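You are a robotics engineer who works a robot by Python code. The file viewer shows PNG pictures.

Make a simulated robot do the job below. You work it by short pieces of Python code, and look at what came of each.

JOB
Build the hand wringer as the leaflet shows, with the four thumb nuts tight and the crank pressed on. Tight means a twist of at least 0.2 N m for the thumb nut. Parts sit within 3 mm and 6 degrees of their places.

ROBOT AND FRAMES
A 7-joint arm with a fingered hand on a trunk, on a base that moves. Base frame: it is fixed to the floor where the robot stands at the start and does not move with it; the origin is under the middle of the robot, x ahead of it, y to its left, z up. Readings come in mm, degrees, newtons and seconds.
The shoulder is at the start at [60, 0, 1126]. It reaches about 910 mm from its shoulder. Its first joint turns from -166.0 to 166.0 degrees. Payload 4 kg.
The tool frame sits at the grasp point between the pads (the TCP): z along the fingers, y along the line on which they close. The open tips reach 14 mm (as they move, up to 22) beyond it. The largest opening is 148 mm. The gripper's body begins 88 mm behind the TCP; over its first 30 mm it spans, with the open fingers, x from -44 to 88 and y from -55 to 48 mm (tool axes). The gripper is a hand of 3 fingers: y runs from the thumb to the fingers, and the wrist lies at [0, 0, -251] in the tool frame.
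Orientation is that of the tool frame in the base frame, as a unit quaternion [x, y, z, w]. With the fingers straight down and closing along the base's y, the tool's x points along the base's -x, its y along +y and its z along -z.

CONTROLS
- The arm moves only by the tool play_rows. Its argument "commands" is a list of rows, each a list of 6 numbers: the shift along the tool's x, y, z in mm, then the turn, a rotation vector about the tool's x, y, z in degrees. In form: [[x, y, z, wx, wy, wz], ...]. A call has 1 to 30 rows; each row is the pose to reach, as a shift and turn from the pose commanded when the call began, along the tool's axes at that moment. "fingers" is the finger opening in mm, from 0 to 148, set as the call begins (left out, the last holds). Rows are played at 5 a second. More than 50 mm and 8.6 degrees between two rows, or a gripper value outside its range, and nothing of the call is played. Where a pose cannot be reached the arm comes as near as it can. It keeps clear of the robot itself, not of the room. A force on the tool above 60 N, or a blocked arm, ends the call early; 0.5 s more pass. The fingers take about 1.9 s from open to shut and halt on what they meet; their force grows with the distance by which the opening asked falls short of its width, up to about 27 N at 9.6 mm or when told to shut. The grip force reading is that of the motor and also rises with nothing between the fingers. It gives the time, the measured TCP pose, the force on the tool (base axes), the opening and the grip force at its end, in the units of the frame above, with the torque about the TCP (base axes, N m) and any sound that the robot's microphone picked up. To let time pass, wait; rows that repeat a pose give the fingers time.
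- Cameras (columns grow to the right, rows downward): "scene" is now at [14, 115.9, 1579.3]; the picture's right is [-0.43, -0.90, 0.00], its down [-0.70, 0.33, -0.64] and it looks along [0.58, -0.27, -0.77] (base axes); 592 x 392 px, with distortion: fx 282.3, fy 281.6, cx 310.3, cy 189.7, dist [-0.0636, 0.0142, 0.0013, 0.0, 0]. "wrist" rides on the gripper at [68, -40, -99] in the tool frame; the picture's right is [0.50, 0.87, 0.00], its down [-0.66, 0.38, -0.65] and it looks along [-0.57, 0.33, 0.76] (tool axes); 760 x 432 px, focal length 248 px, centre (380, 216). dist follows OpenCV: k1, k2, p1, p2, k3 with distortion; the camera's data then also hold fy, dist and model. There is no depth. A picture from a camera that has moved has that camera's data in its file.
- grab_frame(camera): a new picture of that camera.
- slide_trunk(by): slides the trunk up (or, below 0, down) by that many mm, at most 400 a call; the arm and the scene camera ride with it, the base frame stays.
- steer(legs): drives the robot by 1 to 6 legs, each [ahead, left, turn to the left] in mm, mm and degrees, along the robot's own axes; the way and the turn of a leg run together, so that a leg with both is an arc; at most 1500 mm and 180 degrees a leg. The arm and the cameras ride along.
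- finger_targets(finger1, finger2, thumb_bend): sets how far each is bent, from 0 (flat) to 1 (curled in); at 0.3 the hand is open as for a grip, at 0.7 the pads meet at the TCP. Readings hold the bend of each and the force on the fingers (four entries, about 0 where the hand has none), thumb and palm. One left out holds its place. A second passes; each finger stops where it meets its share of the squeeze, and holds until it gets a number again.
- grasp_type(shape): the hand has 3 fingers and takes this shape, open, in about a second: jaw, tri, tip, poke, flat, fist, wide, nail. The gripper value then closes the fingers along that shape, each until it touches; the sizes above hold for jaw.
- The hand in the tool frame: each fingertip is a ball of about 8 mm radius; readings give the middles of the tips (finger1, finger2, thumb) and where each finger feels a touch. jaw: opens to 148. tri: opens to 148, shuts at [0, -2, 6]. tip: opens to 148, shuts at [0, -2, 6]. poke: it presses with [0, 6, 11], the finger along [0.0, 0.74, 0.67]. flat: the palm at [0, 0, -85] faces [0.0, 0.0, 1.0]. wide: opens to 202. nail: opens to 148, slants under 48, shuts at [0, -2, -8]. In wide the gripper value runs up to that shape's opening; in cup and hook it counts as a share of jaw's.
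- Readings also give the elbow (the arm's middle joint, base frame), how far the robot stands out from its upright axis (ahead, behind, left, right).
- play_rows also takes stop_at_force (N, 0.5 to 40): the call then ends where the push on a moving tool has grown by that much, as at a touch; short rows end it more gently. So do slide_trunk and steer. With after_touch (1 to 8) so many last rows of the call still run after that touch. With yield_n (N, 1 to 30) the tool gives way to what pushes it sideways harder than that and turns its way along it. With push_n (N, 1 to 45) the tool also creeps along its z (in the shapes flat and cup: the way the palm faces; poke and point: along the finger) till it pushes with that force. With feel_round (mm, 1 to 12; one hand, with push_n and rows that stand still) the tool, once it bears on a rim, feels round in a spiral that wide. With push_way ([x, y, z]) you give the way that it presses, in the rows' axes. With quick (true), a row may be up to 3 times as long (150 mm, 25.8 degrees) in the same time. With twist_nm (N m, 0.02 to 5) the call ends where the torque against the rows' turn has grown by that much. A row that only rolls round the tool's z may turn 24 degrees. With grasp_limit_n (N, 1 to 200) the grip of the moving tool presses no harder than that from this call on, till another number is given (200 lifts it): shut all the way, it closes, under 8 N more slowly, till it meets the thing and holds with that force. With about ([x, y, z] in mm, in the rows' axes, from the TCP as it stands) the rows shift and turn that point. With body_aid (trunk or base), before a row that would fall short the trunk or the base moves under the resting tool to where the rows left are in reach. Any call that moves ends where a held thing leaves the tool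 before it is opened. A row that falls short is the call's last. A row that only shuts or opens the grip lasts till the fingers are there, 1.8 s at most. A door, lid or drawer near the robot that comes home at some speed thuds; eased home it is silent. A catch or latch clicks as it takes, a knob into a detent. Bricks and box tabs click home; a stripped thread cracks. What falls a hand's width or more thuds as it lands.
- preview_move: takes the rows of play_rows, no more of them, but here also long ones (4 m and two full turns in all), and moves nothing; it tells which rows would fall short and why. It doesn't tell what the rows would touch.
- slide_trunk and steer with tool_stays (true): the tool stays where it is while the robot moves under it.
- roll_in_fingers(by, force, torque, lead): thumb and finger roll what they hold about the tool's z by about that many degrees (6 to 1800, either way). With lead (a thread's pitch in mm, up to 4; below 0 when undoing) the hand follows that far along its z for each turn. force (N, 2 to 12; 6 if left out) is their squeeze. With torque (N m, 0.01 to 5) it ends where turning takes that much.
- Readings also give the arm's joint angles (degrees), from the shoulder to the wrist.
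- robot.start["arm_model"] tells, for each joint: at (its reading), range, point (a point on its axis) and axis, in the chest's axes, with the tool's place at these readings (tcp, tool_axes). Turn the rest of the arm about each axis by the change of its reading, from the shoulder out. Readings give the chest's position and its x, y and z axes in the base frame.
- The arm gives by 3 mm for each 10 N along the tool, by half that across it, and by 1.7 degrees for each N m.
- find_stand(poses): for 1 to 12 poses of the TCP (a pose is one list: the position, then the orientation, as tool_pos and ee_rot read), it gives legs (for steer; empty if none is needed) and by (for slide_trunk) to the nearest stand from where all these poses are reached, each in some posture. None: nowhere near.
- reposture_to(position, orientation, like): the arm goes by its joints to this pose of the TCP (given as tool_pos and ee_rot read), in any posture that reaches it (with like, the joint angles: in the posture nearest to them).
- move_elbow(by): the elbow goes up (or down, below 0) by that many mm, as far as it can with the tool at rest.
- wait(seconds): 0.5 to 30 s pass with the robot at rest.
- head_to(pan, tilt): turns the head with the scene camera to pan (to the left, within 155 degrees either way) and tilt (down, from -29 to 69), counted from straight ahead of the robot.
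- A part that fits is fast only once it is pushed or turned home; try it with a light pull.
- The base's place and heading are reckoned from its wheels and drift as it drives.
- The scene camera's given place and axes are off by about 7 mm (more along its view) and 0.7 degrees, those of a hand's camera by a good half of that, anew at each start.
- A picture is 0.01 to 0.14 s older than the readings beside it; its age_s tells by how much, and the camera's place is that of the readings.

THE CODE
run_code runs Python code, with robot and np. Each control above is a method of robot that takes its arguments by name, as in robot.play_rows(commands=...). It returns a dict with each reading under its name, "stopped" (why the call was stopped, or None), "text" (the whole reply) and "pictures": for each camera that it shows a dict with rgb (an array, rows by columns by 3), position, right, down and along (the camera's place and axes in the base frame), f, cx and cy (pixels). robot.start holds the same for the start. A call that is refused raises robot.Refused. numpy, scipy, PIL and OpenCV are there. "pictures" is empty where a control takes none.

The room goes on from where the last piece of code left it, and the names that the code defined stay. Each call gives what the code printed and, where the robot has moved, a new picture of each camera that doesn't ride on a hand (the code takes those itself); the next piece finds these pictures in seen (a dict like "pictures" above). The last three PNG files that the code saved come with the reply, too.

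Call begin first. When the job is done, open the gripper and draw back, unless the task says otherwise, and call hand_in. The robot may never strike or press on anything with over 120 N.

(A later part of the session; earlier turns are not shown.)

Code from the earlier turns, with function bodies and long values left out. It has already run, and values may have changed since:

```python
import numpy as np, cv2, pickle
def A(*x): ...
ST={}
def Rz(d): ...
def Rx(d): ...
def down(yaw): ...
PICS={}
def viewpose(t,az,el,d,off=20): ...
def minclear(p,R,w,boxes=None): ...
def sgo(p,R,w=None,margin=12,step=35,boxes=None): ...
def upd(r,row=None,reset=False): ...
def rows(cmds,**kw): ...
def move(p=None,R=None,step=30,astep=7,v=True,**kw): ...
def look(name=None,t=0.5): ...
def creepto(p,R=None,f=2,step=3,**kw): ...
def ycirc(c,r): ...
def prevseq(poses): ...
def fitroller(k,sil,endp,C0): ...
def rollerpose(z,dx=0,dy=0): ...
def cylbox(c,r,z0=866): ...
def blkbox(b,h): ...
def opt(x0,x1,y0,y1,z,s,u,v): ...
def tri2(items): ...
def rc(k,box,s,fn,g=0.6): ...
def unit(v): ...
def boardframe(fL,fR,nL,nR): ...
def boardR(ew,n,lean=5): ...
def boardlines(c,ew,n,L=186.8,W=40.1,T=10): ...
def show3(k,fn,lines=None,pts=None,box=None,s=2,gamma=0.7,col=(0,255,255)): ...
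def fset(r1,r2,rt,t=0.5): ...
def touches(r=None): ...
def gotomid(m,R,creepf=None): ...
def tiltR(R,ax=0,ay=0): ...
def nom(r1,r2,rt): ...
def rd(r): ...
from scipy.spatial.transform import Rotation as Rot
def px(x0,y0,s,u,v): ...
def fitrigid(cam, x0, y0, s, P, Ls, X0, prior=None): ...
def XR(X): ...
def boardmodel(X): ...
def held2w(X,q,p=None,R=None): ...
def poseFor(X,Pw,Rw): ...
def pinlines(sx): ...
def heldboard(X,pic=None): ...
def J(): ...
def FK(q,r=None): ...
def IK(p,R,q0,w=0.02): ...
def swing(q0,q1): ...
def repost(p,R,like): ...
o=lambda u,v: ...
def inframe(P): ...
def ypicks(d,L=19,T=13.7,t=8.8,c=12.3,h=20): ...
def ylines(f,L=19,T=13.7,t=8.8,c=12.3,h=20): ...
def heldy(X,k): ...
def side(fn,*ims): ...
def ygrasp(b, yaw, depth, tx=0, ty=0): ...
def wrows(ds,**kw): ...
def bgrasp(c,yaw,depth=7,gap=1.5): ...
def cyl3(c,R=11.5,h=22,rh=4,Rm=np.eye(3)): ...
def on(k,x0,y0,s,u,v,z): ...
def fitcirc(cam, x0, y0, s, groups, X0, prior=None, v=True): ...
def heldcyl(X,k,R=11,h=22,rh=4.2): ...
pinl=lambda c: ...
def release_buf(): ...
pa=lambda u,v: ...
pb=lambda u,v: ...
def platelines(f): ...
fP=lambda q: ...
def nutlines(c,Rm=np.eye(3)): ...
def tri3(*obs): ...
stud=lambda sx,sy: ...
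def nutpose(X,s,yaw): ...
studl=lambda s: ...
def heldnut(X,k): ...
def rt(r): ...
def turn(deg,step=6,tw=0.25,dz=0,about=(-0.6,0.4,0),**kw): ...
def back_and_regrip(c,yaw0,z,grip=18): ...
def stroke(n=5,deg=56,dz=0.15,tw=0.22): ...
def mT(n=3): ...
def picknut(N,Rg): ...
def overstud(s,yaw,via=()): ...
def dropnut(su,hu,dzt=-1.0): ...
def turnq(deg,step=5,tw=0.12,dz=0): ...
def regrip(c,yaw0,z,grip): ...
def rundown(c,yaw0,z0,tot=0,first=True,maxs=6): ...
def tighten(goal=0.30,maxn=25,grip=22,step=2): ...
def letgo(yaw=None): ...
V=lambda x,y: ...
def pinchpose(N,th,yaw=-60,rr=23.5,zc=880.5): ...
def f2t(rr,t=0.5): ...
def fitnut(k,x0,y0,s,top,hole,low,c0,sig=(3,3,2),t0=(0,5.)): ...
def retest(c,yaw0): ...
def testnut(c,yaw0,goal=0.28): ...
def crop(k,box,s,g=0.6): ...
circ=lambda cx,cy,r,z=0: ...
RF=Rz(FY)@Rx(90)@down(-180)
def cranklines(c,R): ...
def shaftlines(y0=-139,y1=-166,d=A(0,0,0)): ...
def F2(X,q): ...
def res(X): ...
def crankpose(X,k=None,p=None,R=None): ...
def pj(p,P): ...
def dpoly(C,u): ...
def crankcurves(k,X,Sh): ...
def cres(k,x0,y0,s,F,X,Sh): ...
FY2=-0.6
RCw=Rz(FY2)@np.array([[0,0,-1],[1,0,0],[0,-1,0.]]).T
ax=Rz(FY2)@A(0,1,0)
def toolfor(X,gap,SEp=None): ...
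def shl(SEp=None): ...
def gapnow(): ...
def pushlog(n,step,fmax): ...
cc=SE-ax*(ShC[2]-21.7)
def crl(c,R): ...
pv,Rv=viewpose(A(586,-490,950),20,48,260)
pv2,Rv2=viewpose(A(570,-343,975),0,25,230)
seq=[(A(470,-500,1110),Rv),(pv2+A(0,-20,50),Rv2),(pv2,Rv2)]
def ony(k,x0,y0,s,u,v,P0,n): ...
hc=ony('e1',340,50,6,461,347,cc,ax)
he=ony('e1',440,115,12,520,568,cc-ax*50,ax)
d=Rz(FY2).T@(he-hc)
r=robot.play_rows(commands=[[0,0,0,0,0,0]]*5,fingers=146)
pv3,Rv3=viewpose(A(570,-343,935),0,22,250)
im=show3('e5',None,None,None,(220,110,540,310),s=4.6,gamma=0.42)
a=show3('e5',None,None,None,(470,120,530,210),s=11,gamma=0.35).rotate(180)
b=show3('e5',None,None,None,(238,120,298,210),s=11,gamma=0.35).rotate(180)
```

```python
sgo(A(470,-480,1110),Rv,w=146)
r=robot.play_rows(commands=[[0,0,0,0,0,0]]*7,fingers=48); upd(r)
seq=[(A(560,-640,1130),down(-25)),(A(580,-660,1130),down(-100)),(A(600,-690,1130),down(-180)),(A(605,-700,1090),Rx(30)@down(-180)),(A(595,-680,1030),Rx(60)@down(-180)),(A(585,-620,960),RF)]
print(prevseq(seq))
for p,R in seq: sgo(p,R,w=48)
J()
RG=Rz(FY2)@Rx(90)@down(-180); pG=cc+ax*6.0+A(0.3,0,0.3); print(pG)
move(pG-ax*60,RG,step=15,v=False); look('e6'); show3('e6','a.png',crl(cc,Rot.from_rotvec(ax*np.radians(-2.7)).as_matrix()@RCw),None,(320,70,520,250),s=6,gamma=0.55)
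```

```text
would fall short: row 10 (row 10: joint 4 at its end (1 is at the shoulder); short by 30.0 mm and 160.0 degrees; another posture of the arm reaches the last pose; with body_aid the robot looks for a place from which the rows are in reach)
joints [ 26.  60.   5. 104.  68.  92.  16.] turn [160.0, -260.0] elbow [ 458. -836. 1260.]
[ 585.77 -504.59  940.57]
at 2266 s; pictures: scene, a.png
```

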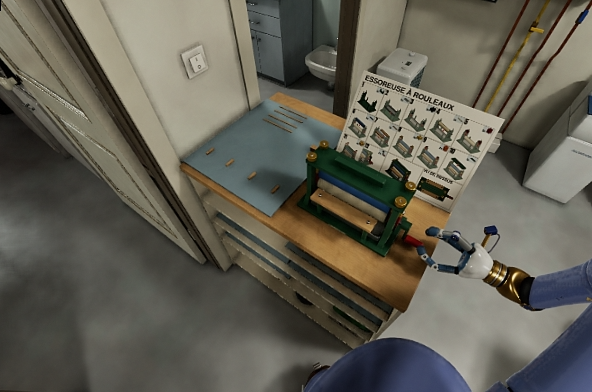

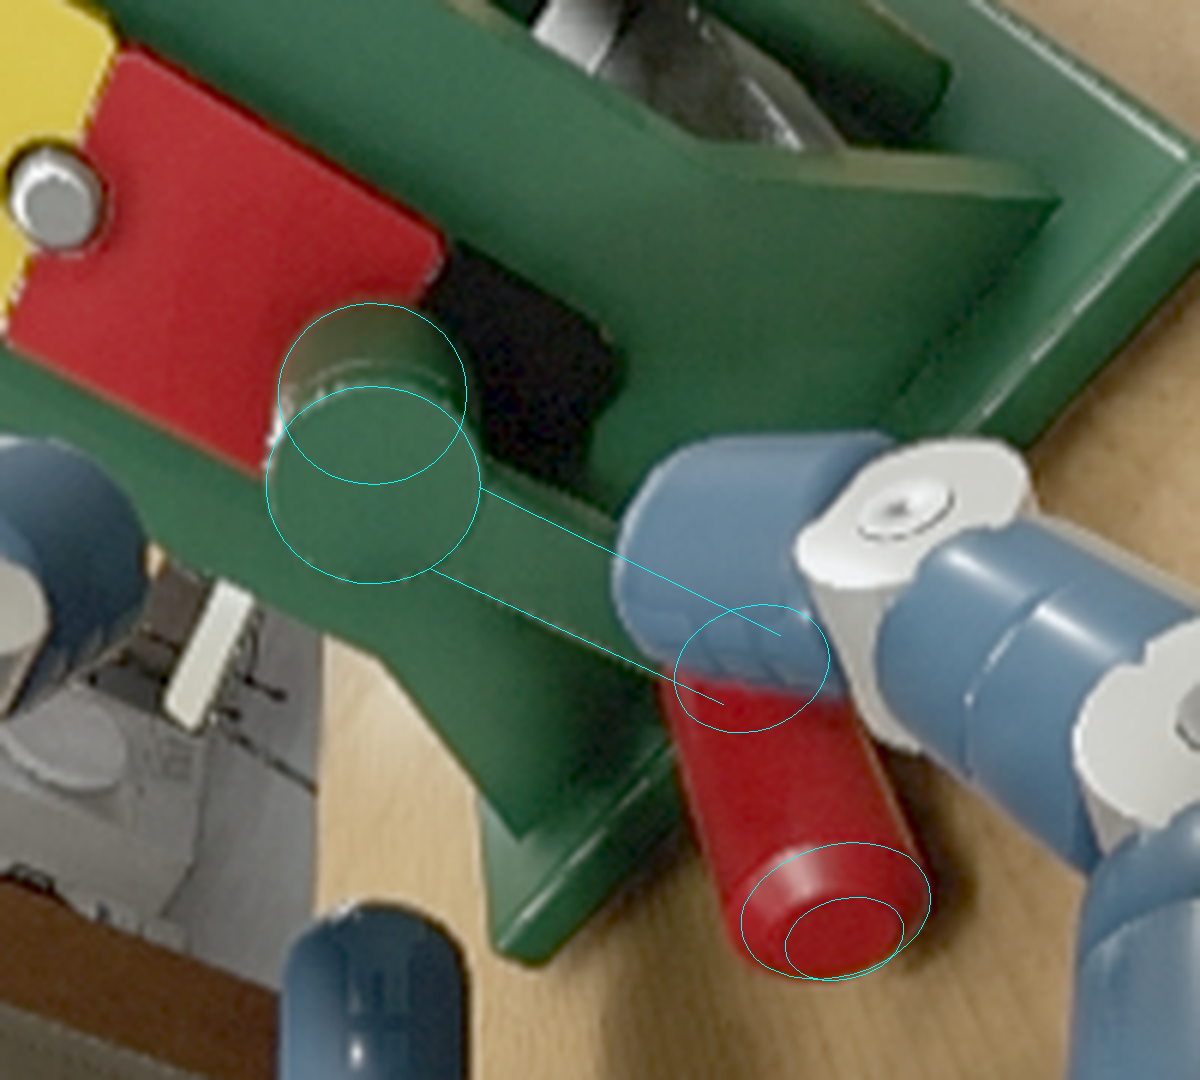

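```python
r=robot.play_rows(commands=[[0,0,0,0,0,0]]*3,fingers=40); upd(r)
creepto(pG,RG,2.5,3); rd(ST['r']); assert not ST['r']['stopped']
r=robot.play_rows(commands=[[0,0,0,0,0,0]]*6,fingers=10,grasp_limit_n=22); upd(r); rd(r)
look('e7',1.0); print(ST['r']['mean force'],ST['r']['wrist_torque'])
def st(tag=''):
    r=ST['r']; F=r.get('mean force',r['contact_force']); print(tag,np.round(np.array(r['tool_pos'])-pG,1),'cmd',np.round(ST['p']-pG,1),F,r['wrist_torque'],r['stopped'],[l for l in r['text'].split('\n') if 'hear' in l]); return F
for i in range(4):
    wrows([tuple(-ax*0.8)]*4); F=st(i)
    if F[1]>3.5: break
for i in range(3):
    rows([[0,0,0,0,0,0.9]]*4); st('turn')
look('e8',0.5)
a=show3('e7',None,None,None,(300,90,500,330),s=3.7,gamma=0.5); b=show3('e8',None,None,None,(300,90,500,330),s=3.7,gamma=0.5); side('a.png',a,b)
```

```text
None [ 587.8 -503.4  938.9] [[24.0, 14.3, 5.6], [-24.0, 13.8, 5.8], [-0.1, -27.5, 5.7]] [0.1, 0.0, 0.1, 0.1, 0.1, 0.0] [-0.3, 0.4, -0.5]
[]
None [ 587.7 -501.7  939. ] [[15.2, 9.4, 4.0], [-15.7, 9.0, 3.8], [0.2, -17.5, 4.5]] [17.0, 17.6, 0.0, 0.1, 19.3, 0.0] [-0.3, 4.2, 0.0]
['touch: [[11.0, 6.0, 4.2], [-10.5, 6.5, 4.4], [-1.2, -14.5, 5.1]]']
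[0.24, 3.48, 0.67] [0.04, 0.04, 0.02]
0 [ 1.9  2.8 -1.7] cmd [ 0.5 -0.5 -0.4] [-0.78, 3.64, 0.72] [-0.01, 0.03, 0.01] None []
turn [ 0.7  0.4 -1.5] cmd [ 0.5 -0.5 -0.4] [0.02, 2.91, -0.41] [0.03, 0.01, 0.01] None []
turn [ 0.6  0.4 -1.4] cmd [ 0.5 -0.5 -0.4] [0.42, 2.83, 0.33] [0.02, 0.0, -0.03] None []
turn [ 0.5  0.3 -1.4] cmd [ 0.5 -0.5 -0.4] [0.74, 2.46, -0.31] [0.02, -0.01, 0.05] None []
at 2279 s; pictures: scene, a.png
```

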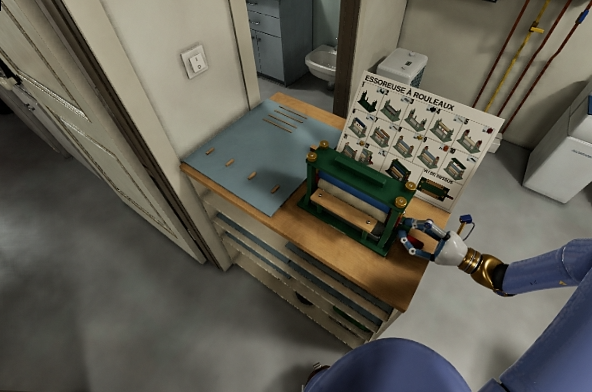

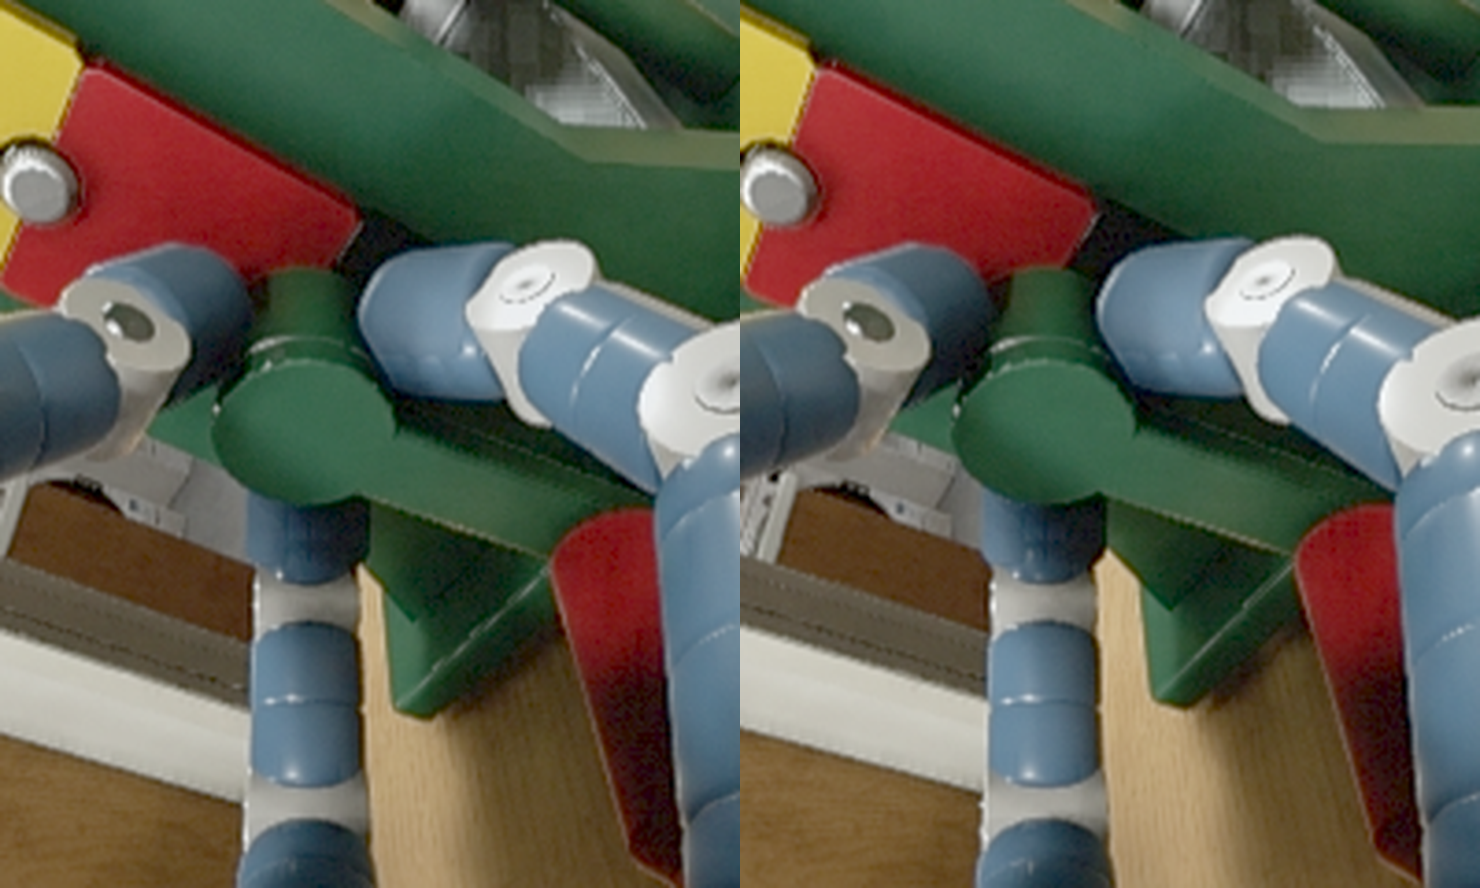

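```python
for i in range(2):
    rows([[0,0,0,0,0,a] for a in (1.5,3,4,4,2,0,-2,-4,-4,-2,0,0,0,0)]); st('rock')
r=robot.wait(seconds=1.0); upd(r); st('rest')
look('e9',0.5)
r=robot.play_rows(commands=[[0,0,0,0,0,0]]*6,fingers=48); upd(r); rd(r)
assert max(r['finger forces'])<1
wrows([tuple(-ax*4*i) for i in range(1,24)],stop_at_force=2.5); rd(ST['r'])
move(A(586,-625,955),RF,step=15,v=False)
r=robot.play_rows(commands=[[0,0,0,0,0,0]]*6,fingers=110); upd(r)
move(A(560,-625,960),RF,step=15,v=False); look('e10',1.5)
show3('e10','a.png',crl(cc-ax*1.8,RCw),None,(340,50,540,220),s=6,gamma=0.55)
```

```text
rock [-0.4  0.1  0.2] cmd [ 0.2 -0.3 -0.2] [-0.16, 1.4, -0.49] [-0.02, 0.0, -0.01] None []
rock [-1.  -1.  -0.5] cmd [-0.1 -0.5 -0.3] [0.26, 0.35, 0.02] [0.0, 0.0, 0.0] None []
rest [-1.  -1.1 -0.5] cmd [-0.1 -0.5 -0.3] [-0.13, 0.62, -0.33] [0.02, 0.02, -0.02] None []
None [ 584.8 -506.   940.5] [[28.1, 15.3, 6.6], [-28.4, 14.7, 5.4], [0.2, -31.6, 5.7]] [0.0, 0.0, 0.1, 0.0, 0.0, 0.1] [-0.4, 0.0, 0.5]
[]
None [ 584.  -597.4  940.5] [[28.1, 15.3, 6.6], [-28.4, 14.7, 5.4], [0.2, -31.6, 5.7]] [0.0, 0.0, 0.1, 0.1, 0.1, 0.0] [0.2, 0.0, -0.8]
[]
at 2301 s; pictures: scene, a.png
```

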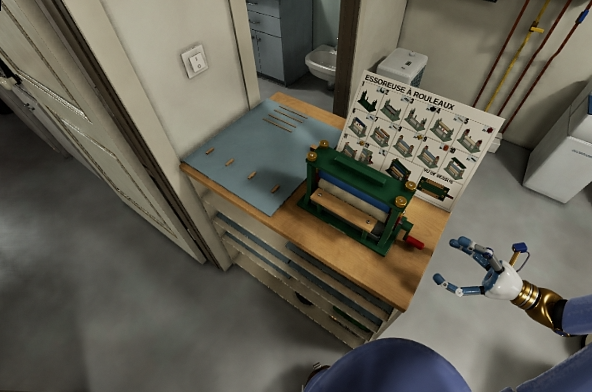

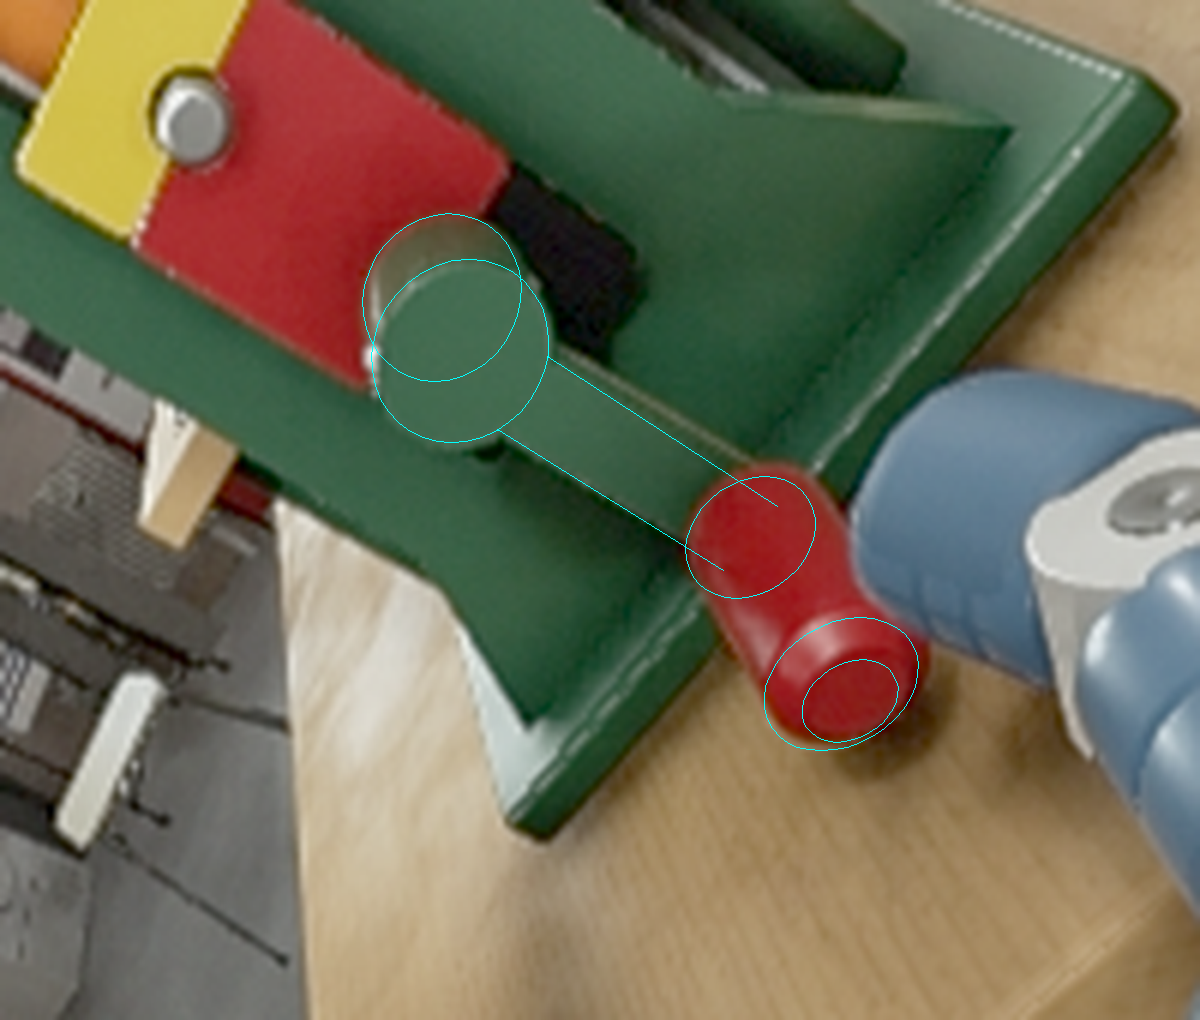

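```python
seq=[(A(575,-660,1010),Rx(70)@down(-180)),(A(560,-640,1090),Rx(25)@down(-180)),(A(560,-640,1130),down(-150)),(A(560,-640,1130),down(-90)),(A(560,-640,1130),down(-25)),(pv+A(0,-30,30),Rv),(pv+A(-10,-12,5),Rv)]
for p,R in seq:
    t=prevseq([(p,R)]); assert 'every row' in str(t),t
    sgo(p,R,w=110)
look('e11'); show3('e11',None,crl(cc,RCw),None,(320,50,430,180),s=8,gamma=0.55).rotate(180).save('b.png')
sgo(A(470,-500,1110),Rv,w=110); sgo(pv2+A(0,-20,50),Rv2,w=110); sgo(pv2,Rv2,w=110)
r=robot.play_rows(commands=[[0,0,0,0,0,0]]*5,fingers=146); upd(r)
sgo(pv3,Rv3,w=146); J(); look('e12')
a=show3('e12',None,None,None,(470,120,530,210),s=11,gamma=0.35).rotate(180); b=show3('e12',None,None,None,(238,120,298,210),s=11,gamma=0.35).rotate(180); side('a.png',a,b)
show3('e12',None,None,None,(200,20,560,310),s=4,gamma=0.45).rotate(180).save('c.png')
```

```text
joints [-36.  28.  45. 122. -82.  66.  74.] turn [100.0, -240.0] elbow [ 309. -581. 1409.]
at 2319 s; pictures: scene, b.png, a.png, c.png
```

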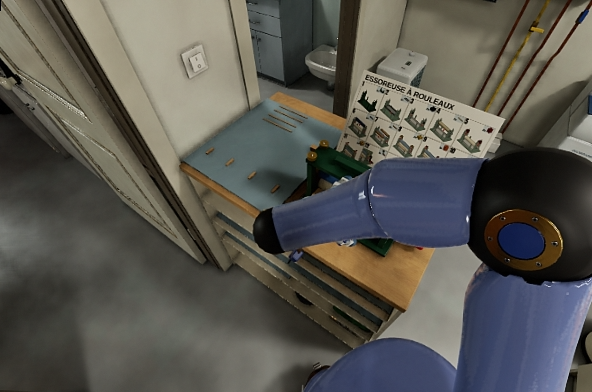

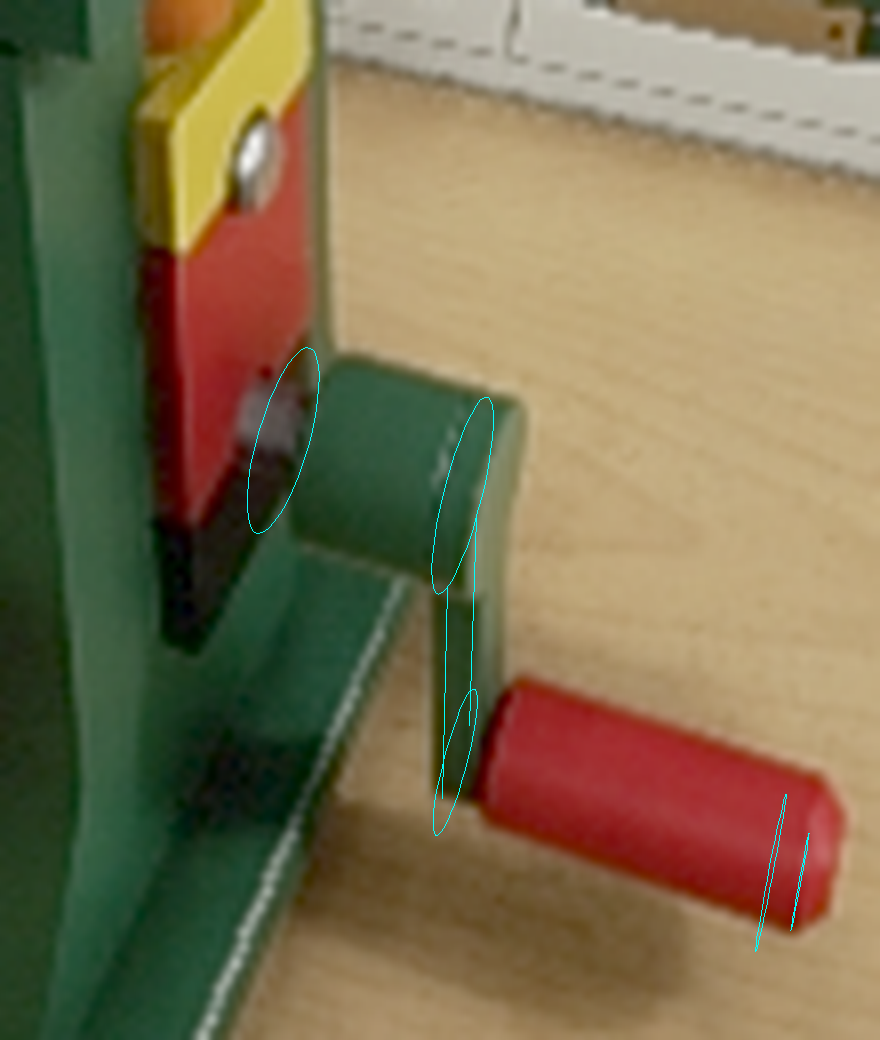

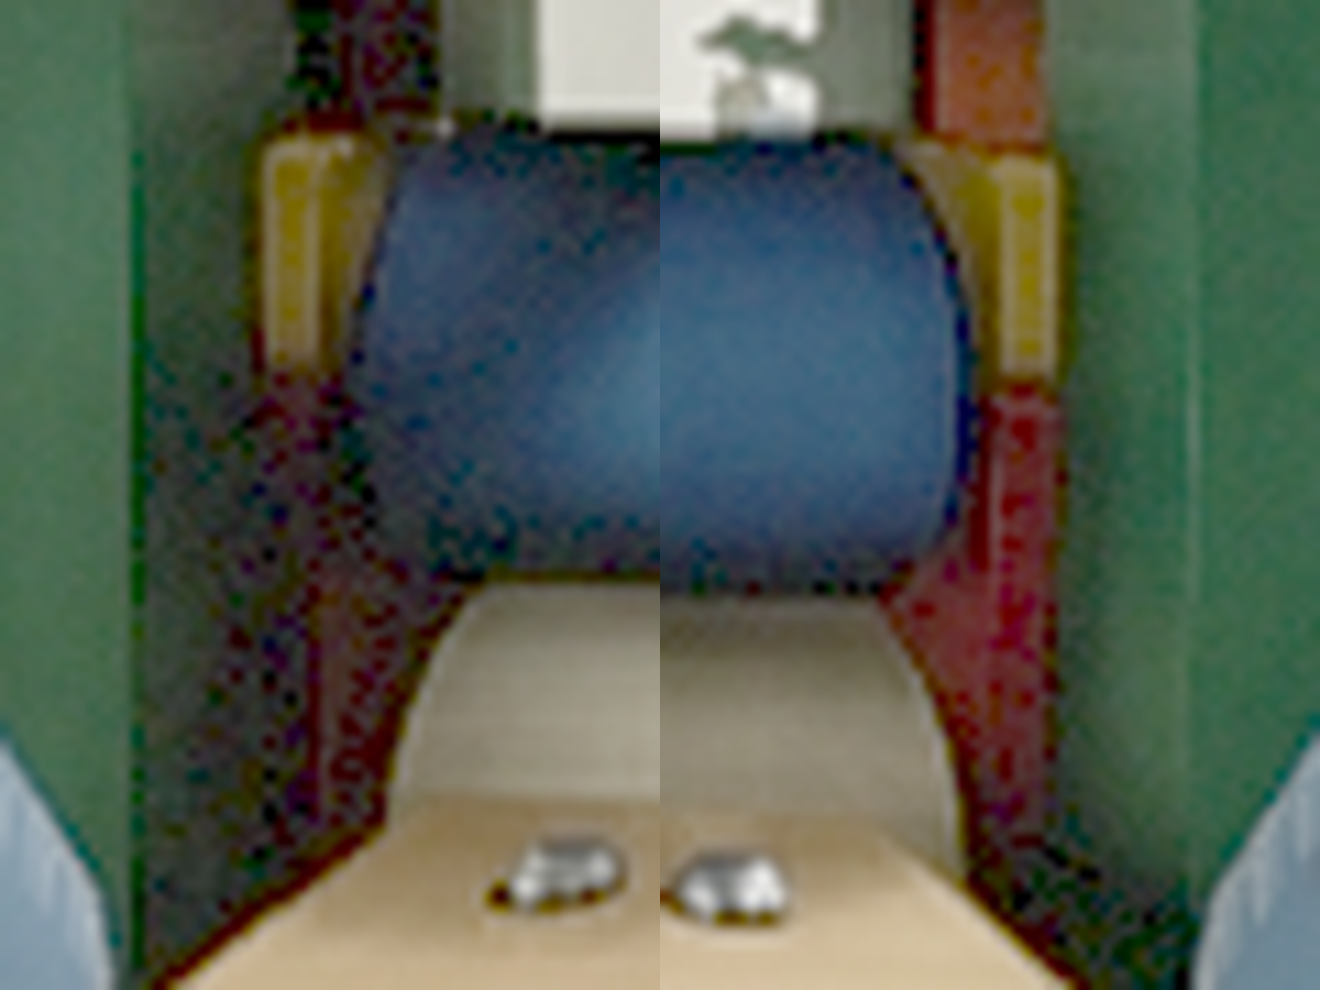

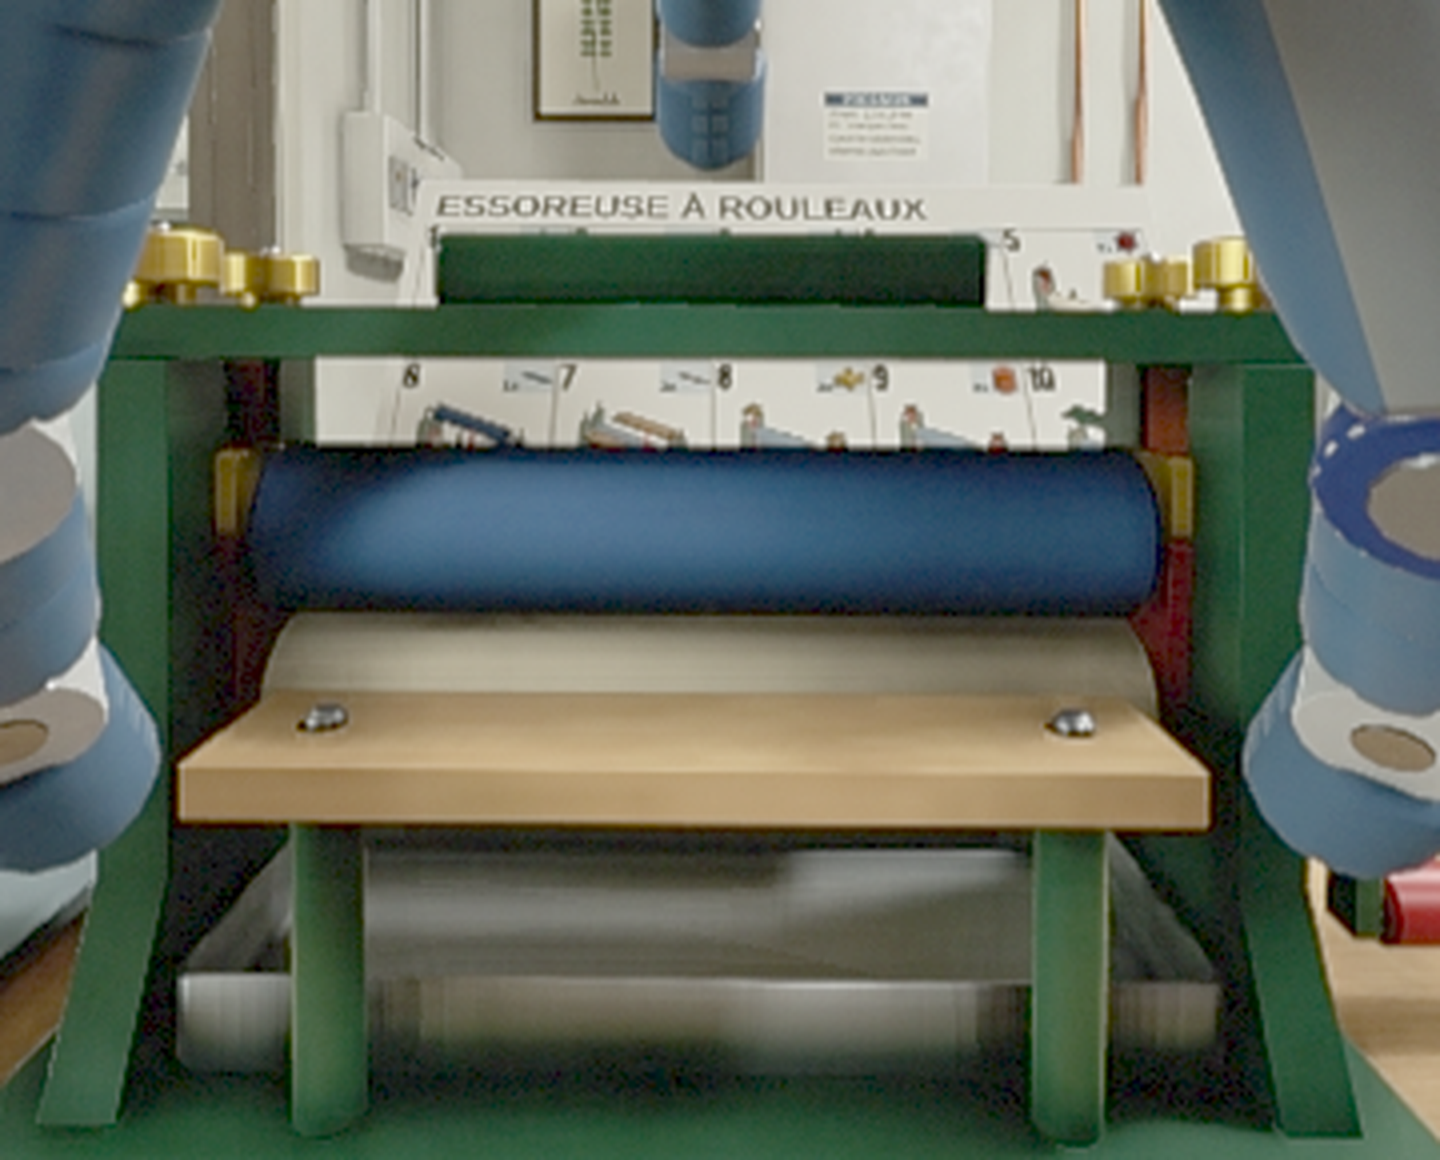

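```python
sgo(pv2+A(-20,-20,60),Rv2,w=146); sgo(A(470,-520,1140),Rv,w=146)
t=prevseq([(A(520,-800,1150),down(-20))]); print(t); assert 'every row' in str(t)
sgo(A(520,-800,1150),down(-20),w=146); J()
r=robot.wait(seconds=3); upd(r); print(r['text'])
g=robot.grab_frame(camera='scene')['pictures']['scene']; PICS['fin']=g
show3('fin','a.png',None,None,(170,50,520,330),s=4,gamma=0.75)
```

```text
every row is in reach
joints [ -5.  -1. -20. 108.  -1.  73. -84.] turn [250.0, -80.0] elbow [ 209. -717. 1463.]
clock: 2327.1
tool_pos: [519.6, -799.5, 1152.1]
ee_rot: [0.176, 0.984, -0.004, 0.002]
contact_force: [0.0, -0.6, 0.1]
mean force: [-0.05, 0.01, -0.02]
wrist_torque: [0.04, -0.01, -0.01]
grip_width: 144.7
grasp_force: 0.0
shape: tip
bend: [0.31, 0.31, 0.31]
finger forces: [0.1, 0.0, 0.0, 0.0, 0.0, 0.1]
fingertips: [[70.3, 40.5, 5.9], [-70.7, 40.0, 5.2], [0.0, -80.3, 6.1]]
joint angles: [-5.2, -1.2, -20.1, 107.8, -0.9, 73.1, -84.0]
elbow: [207.5, -717.6, 1458.0]
trunk travel left (down, up): [-560.0, 30.0]
robot x, y, heading: [120.5, -711.0, 0.4]
stands out: [488.0, 335.0, 336.0, 322.0]
chest position: [120.8, -708.5, 1122.8]
chest axes: [[1.0, 0.0072, 0.0], [-0.0072, 1.0, 0.0], [0.0, 0.0, 1.0]]
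head pan, tilt: [34.9, 52.0]
at 2327 s; pictures: scene, a.png
```

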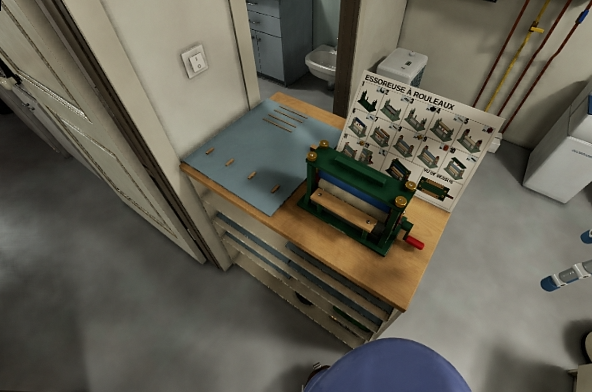

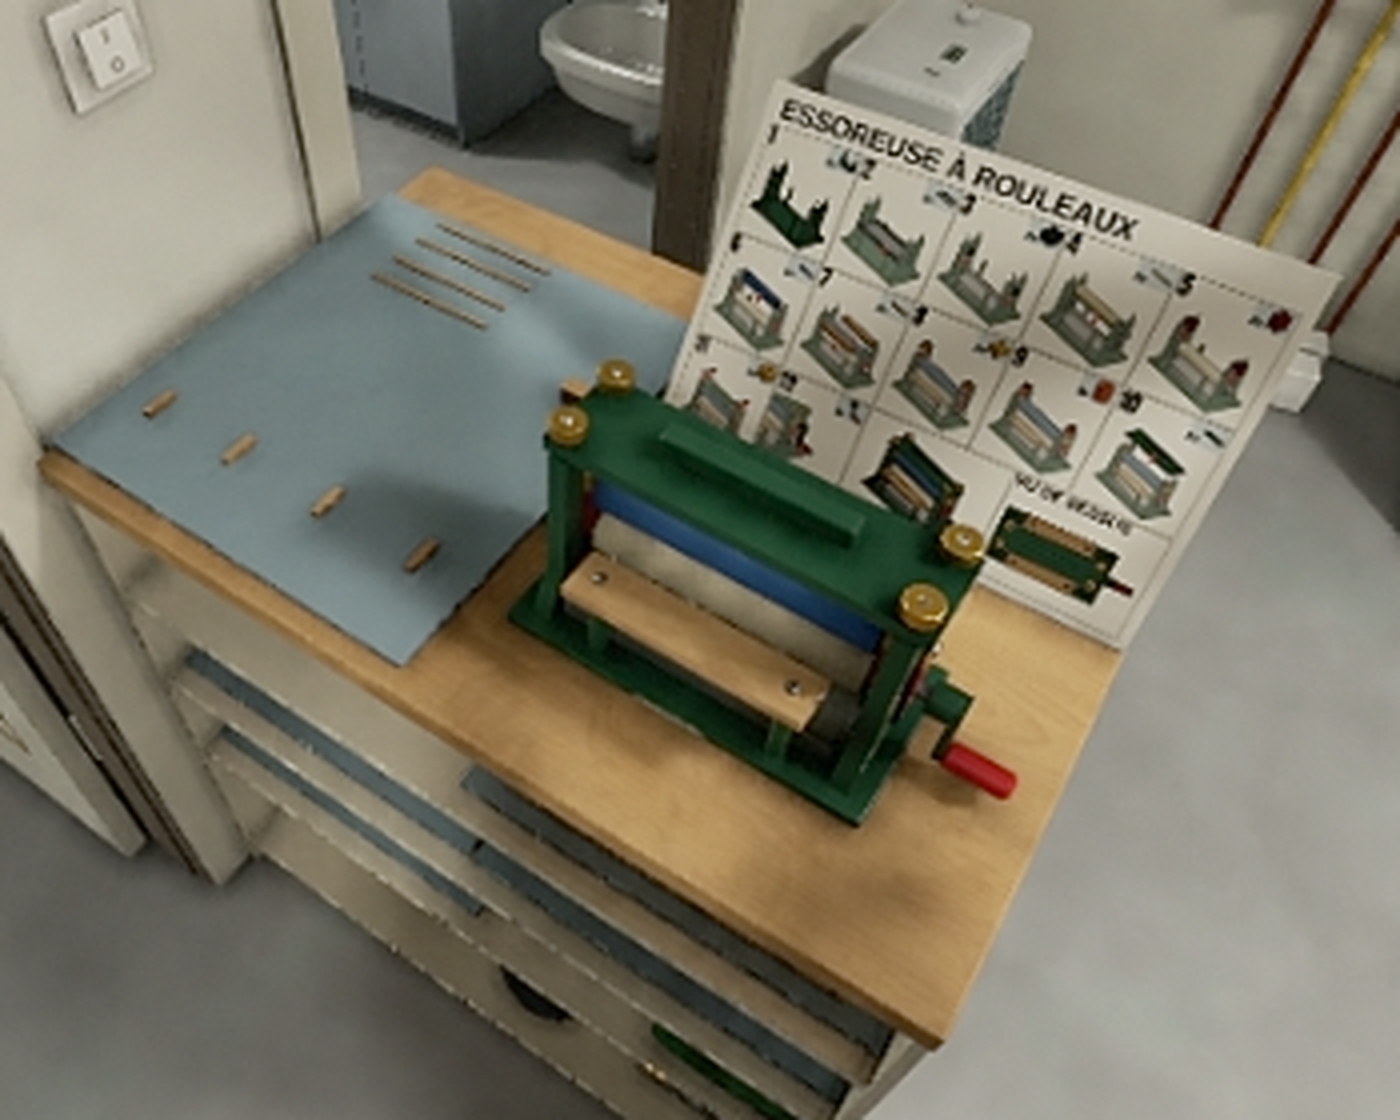

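Request:
hand_in()

```text
Handed in.
```

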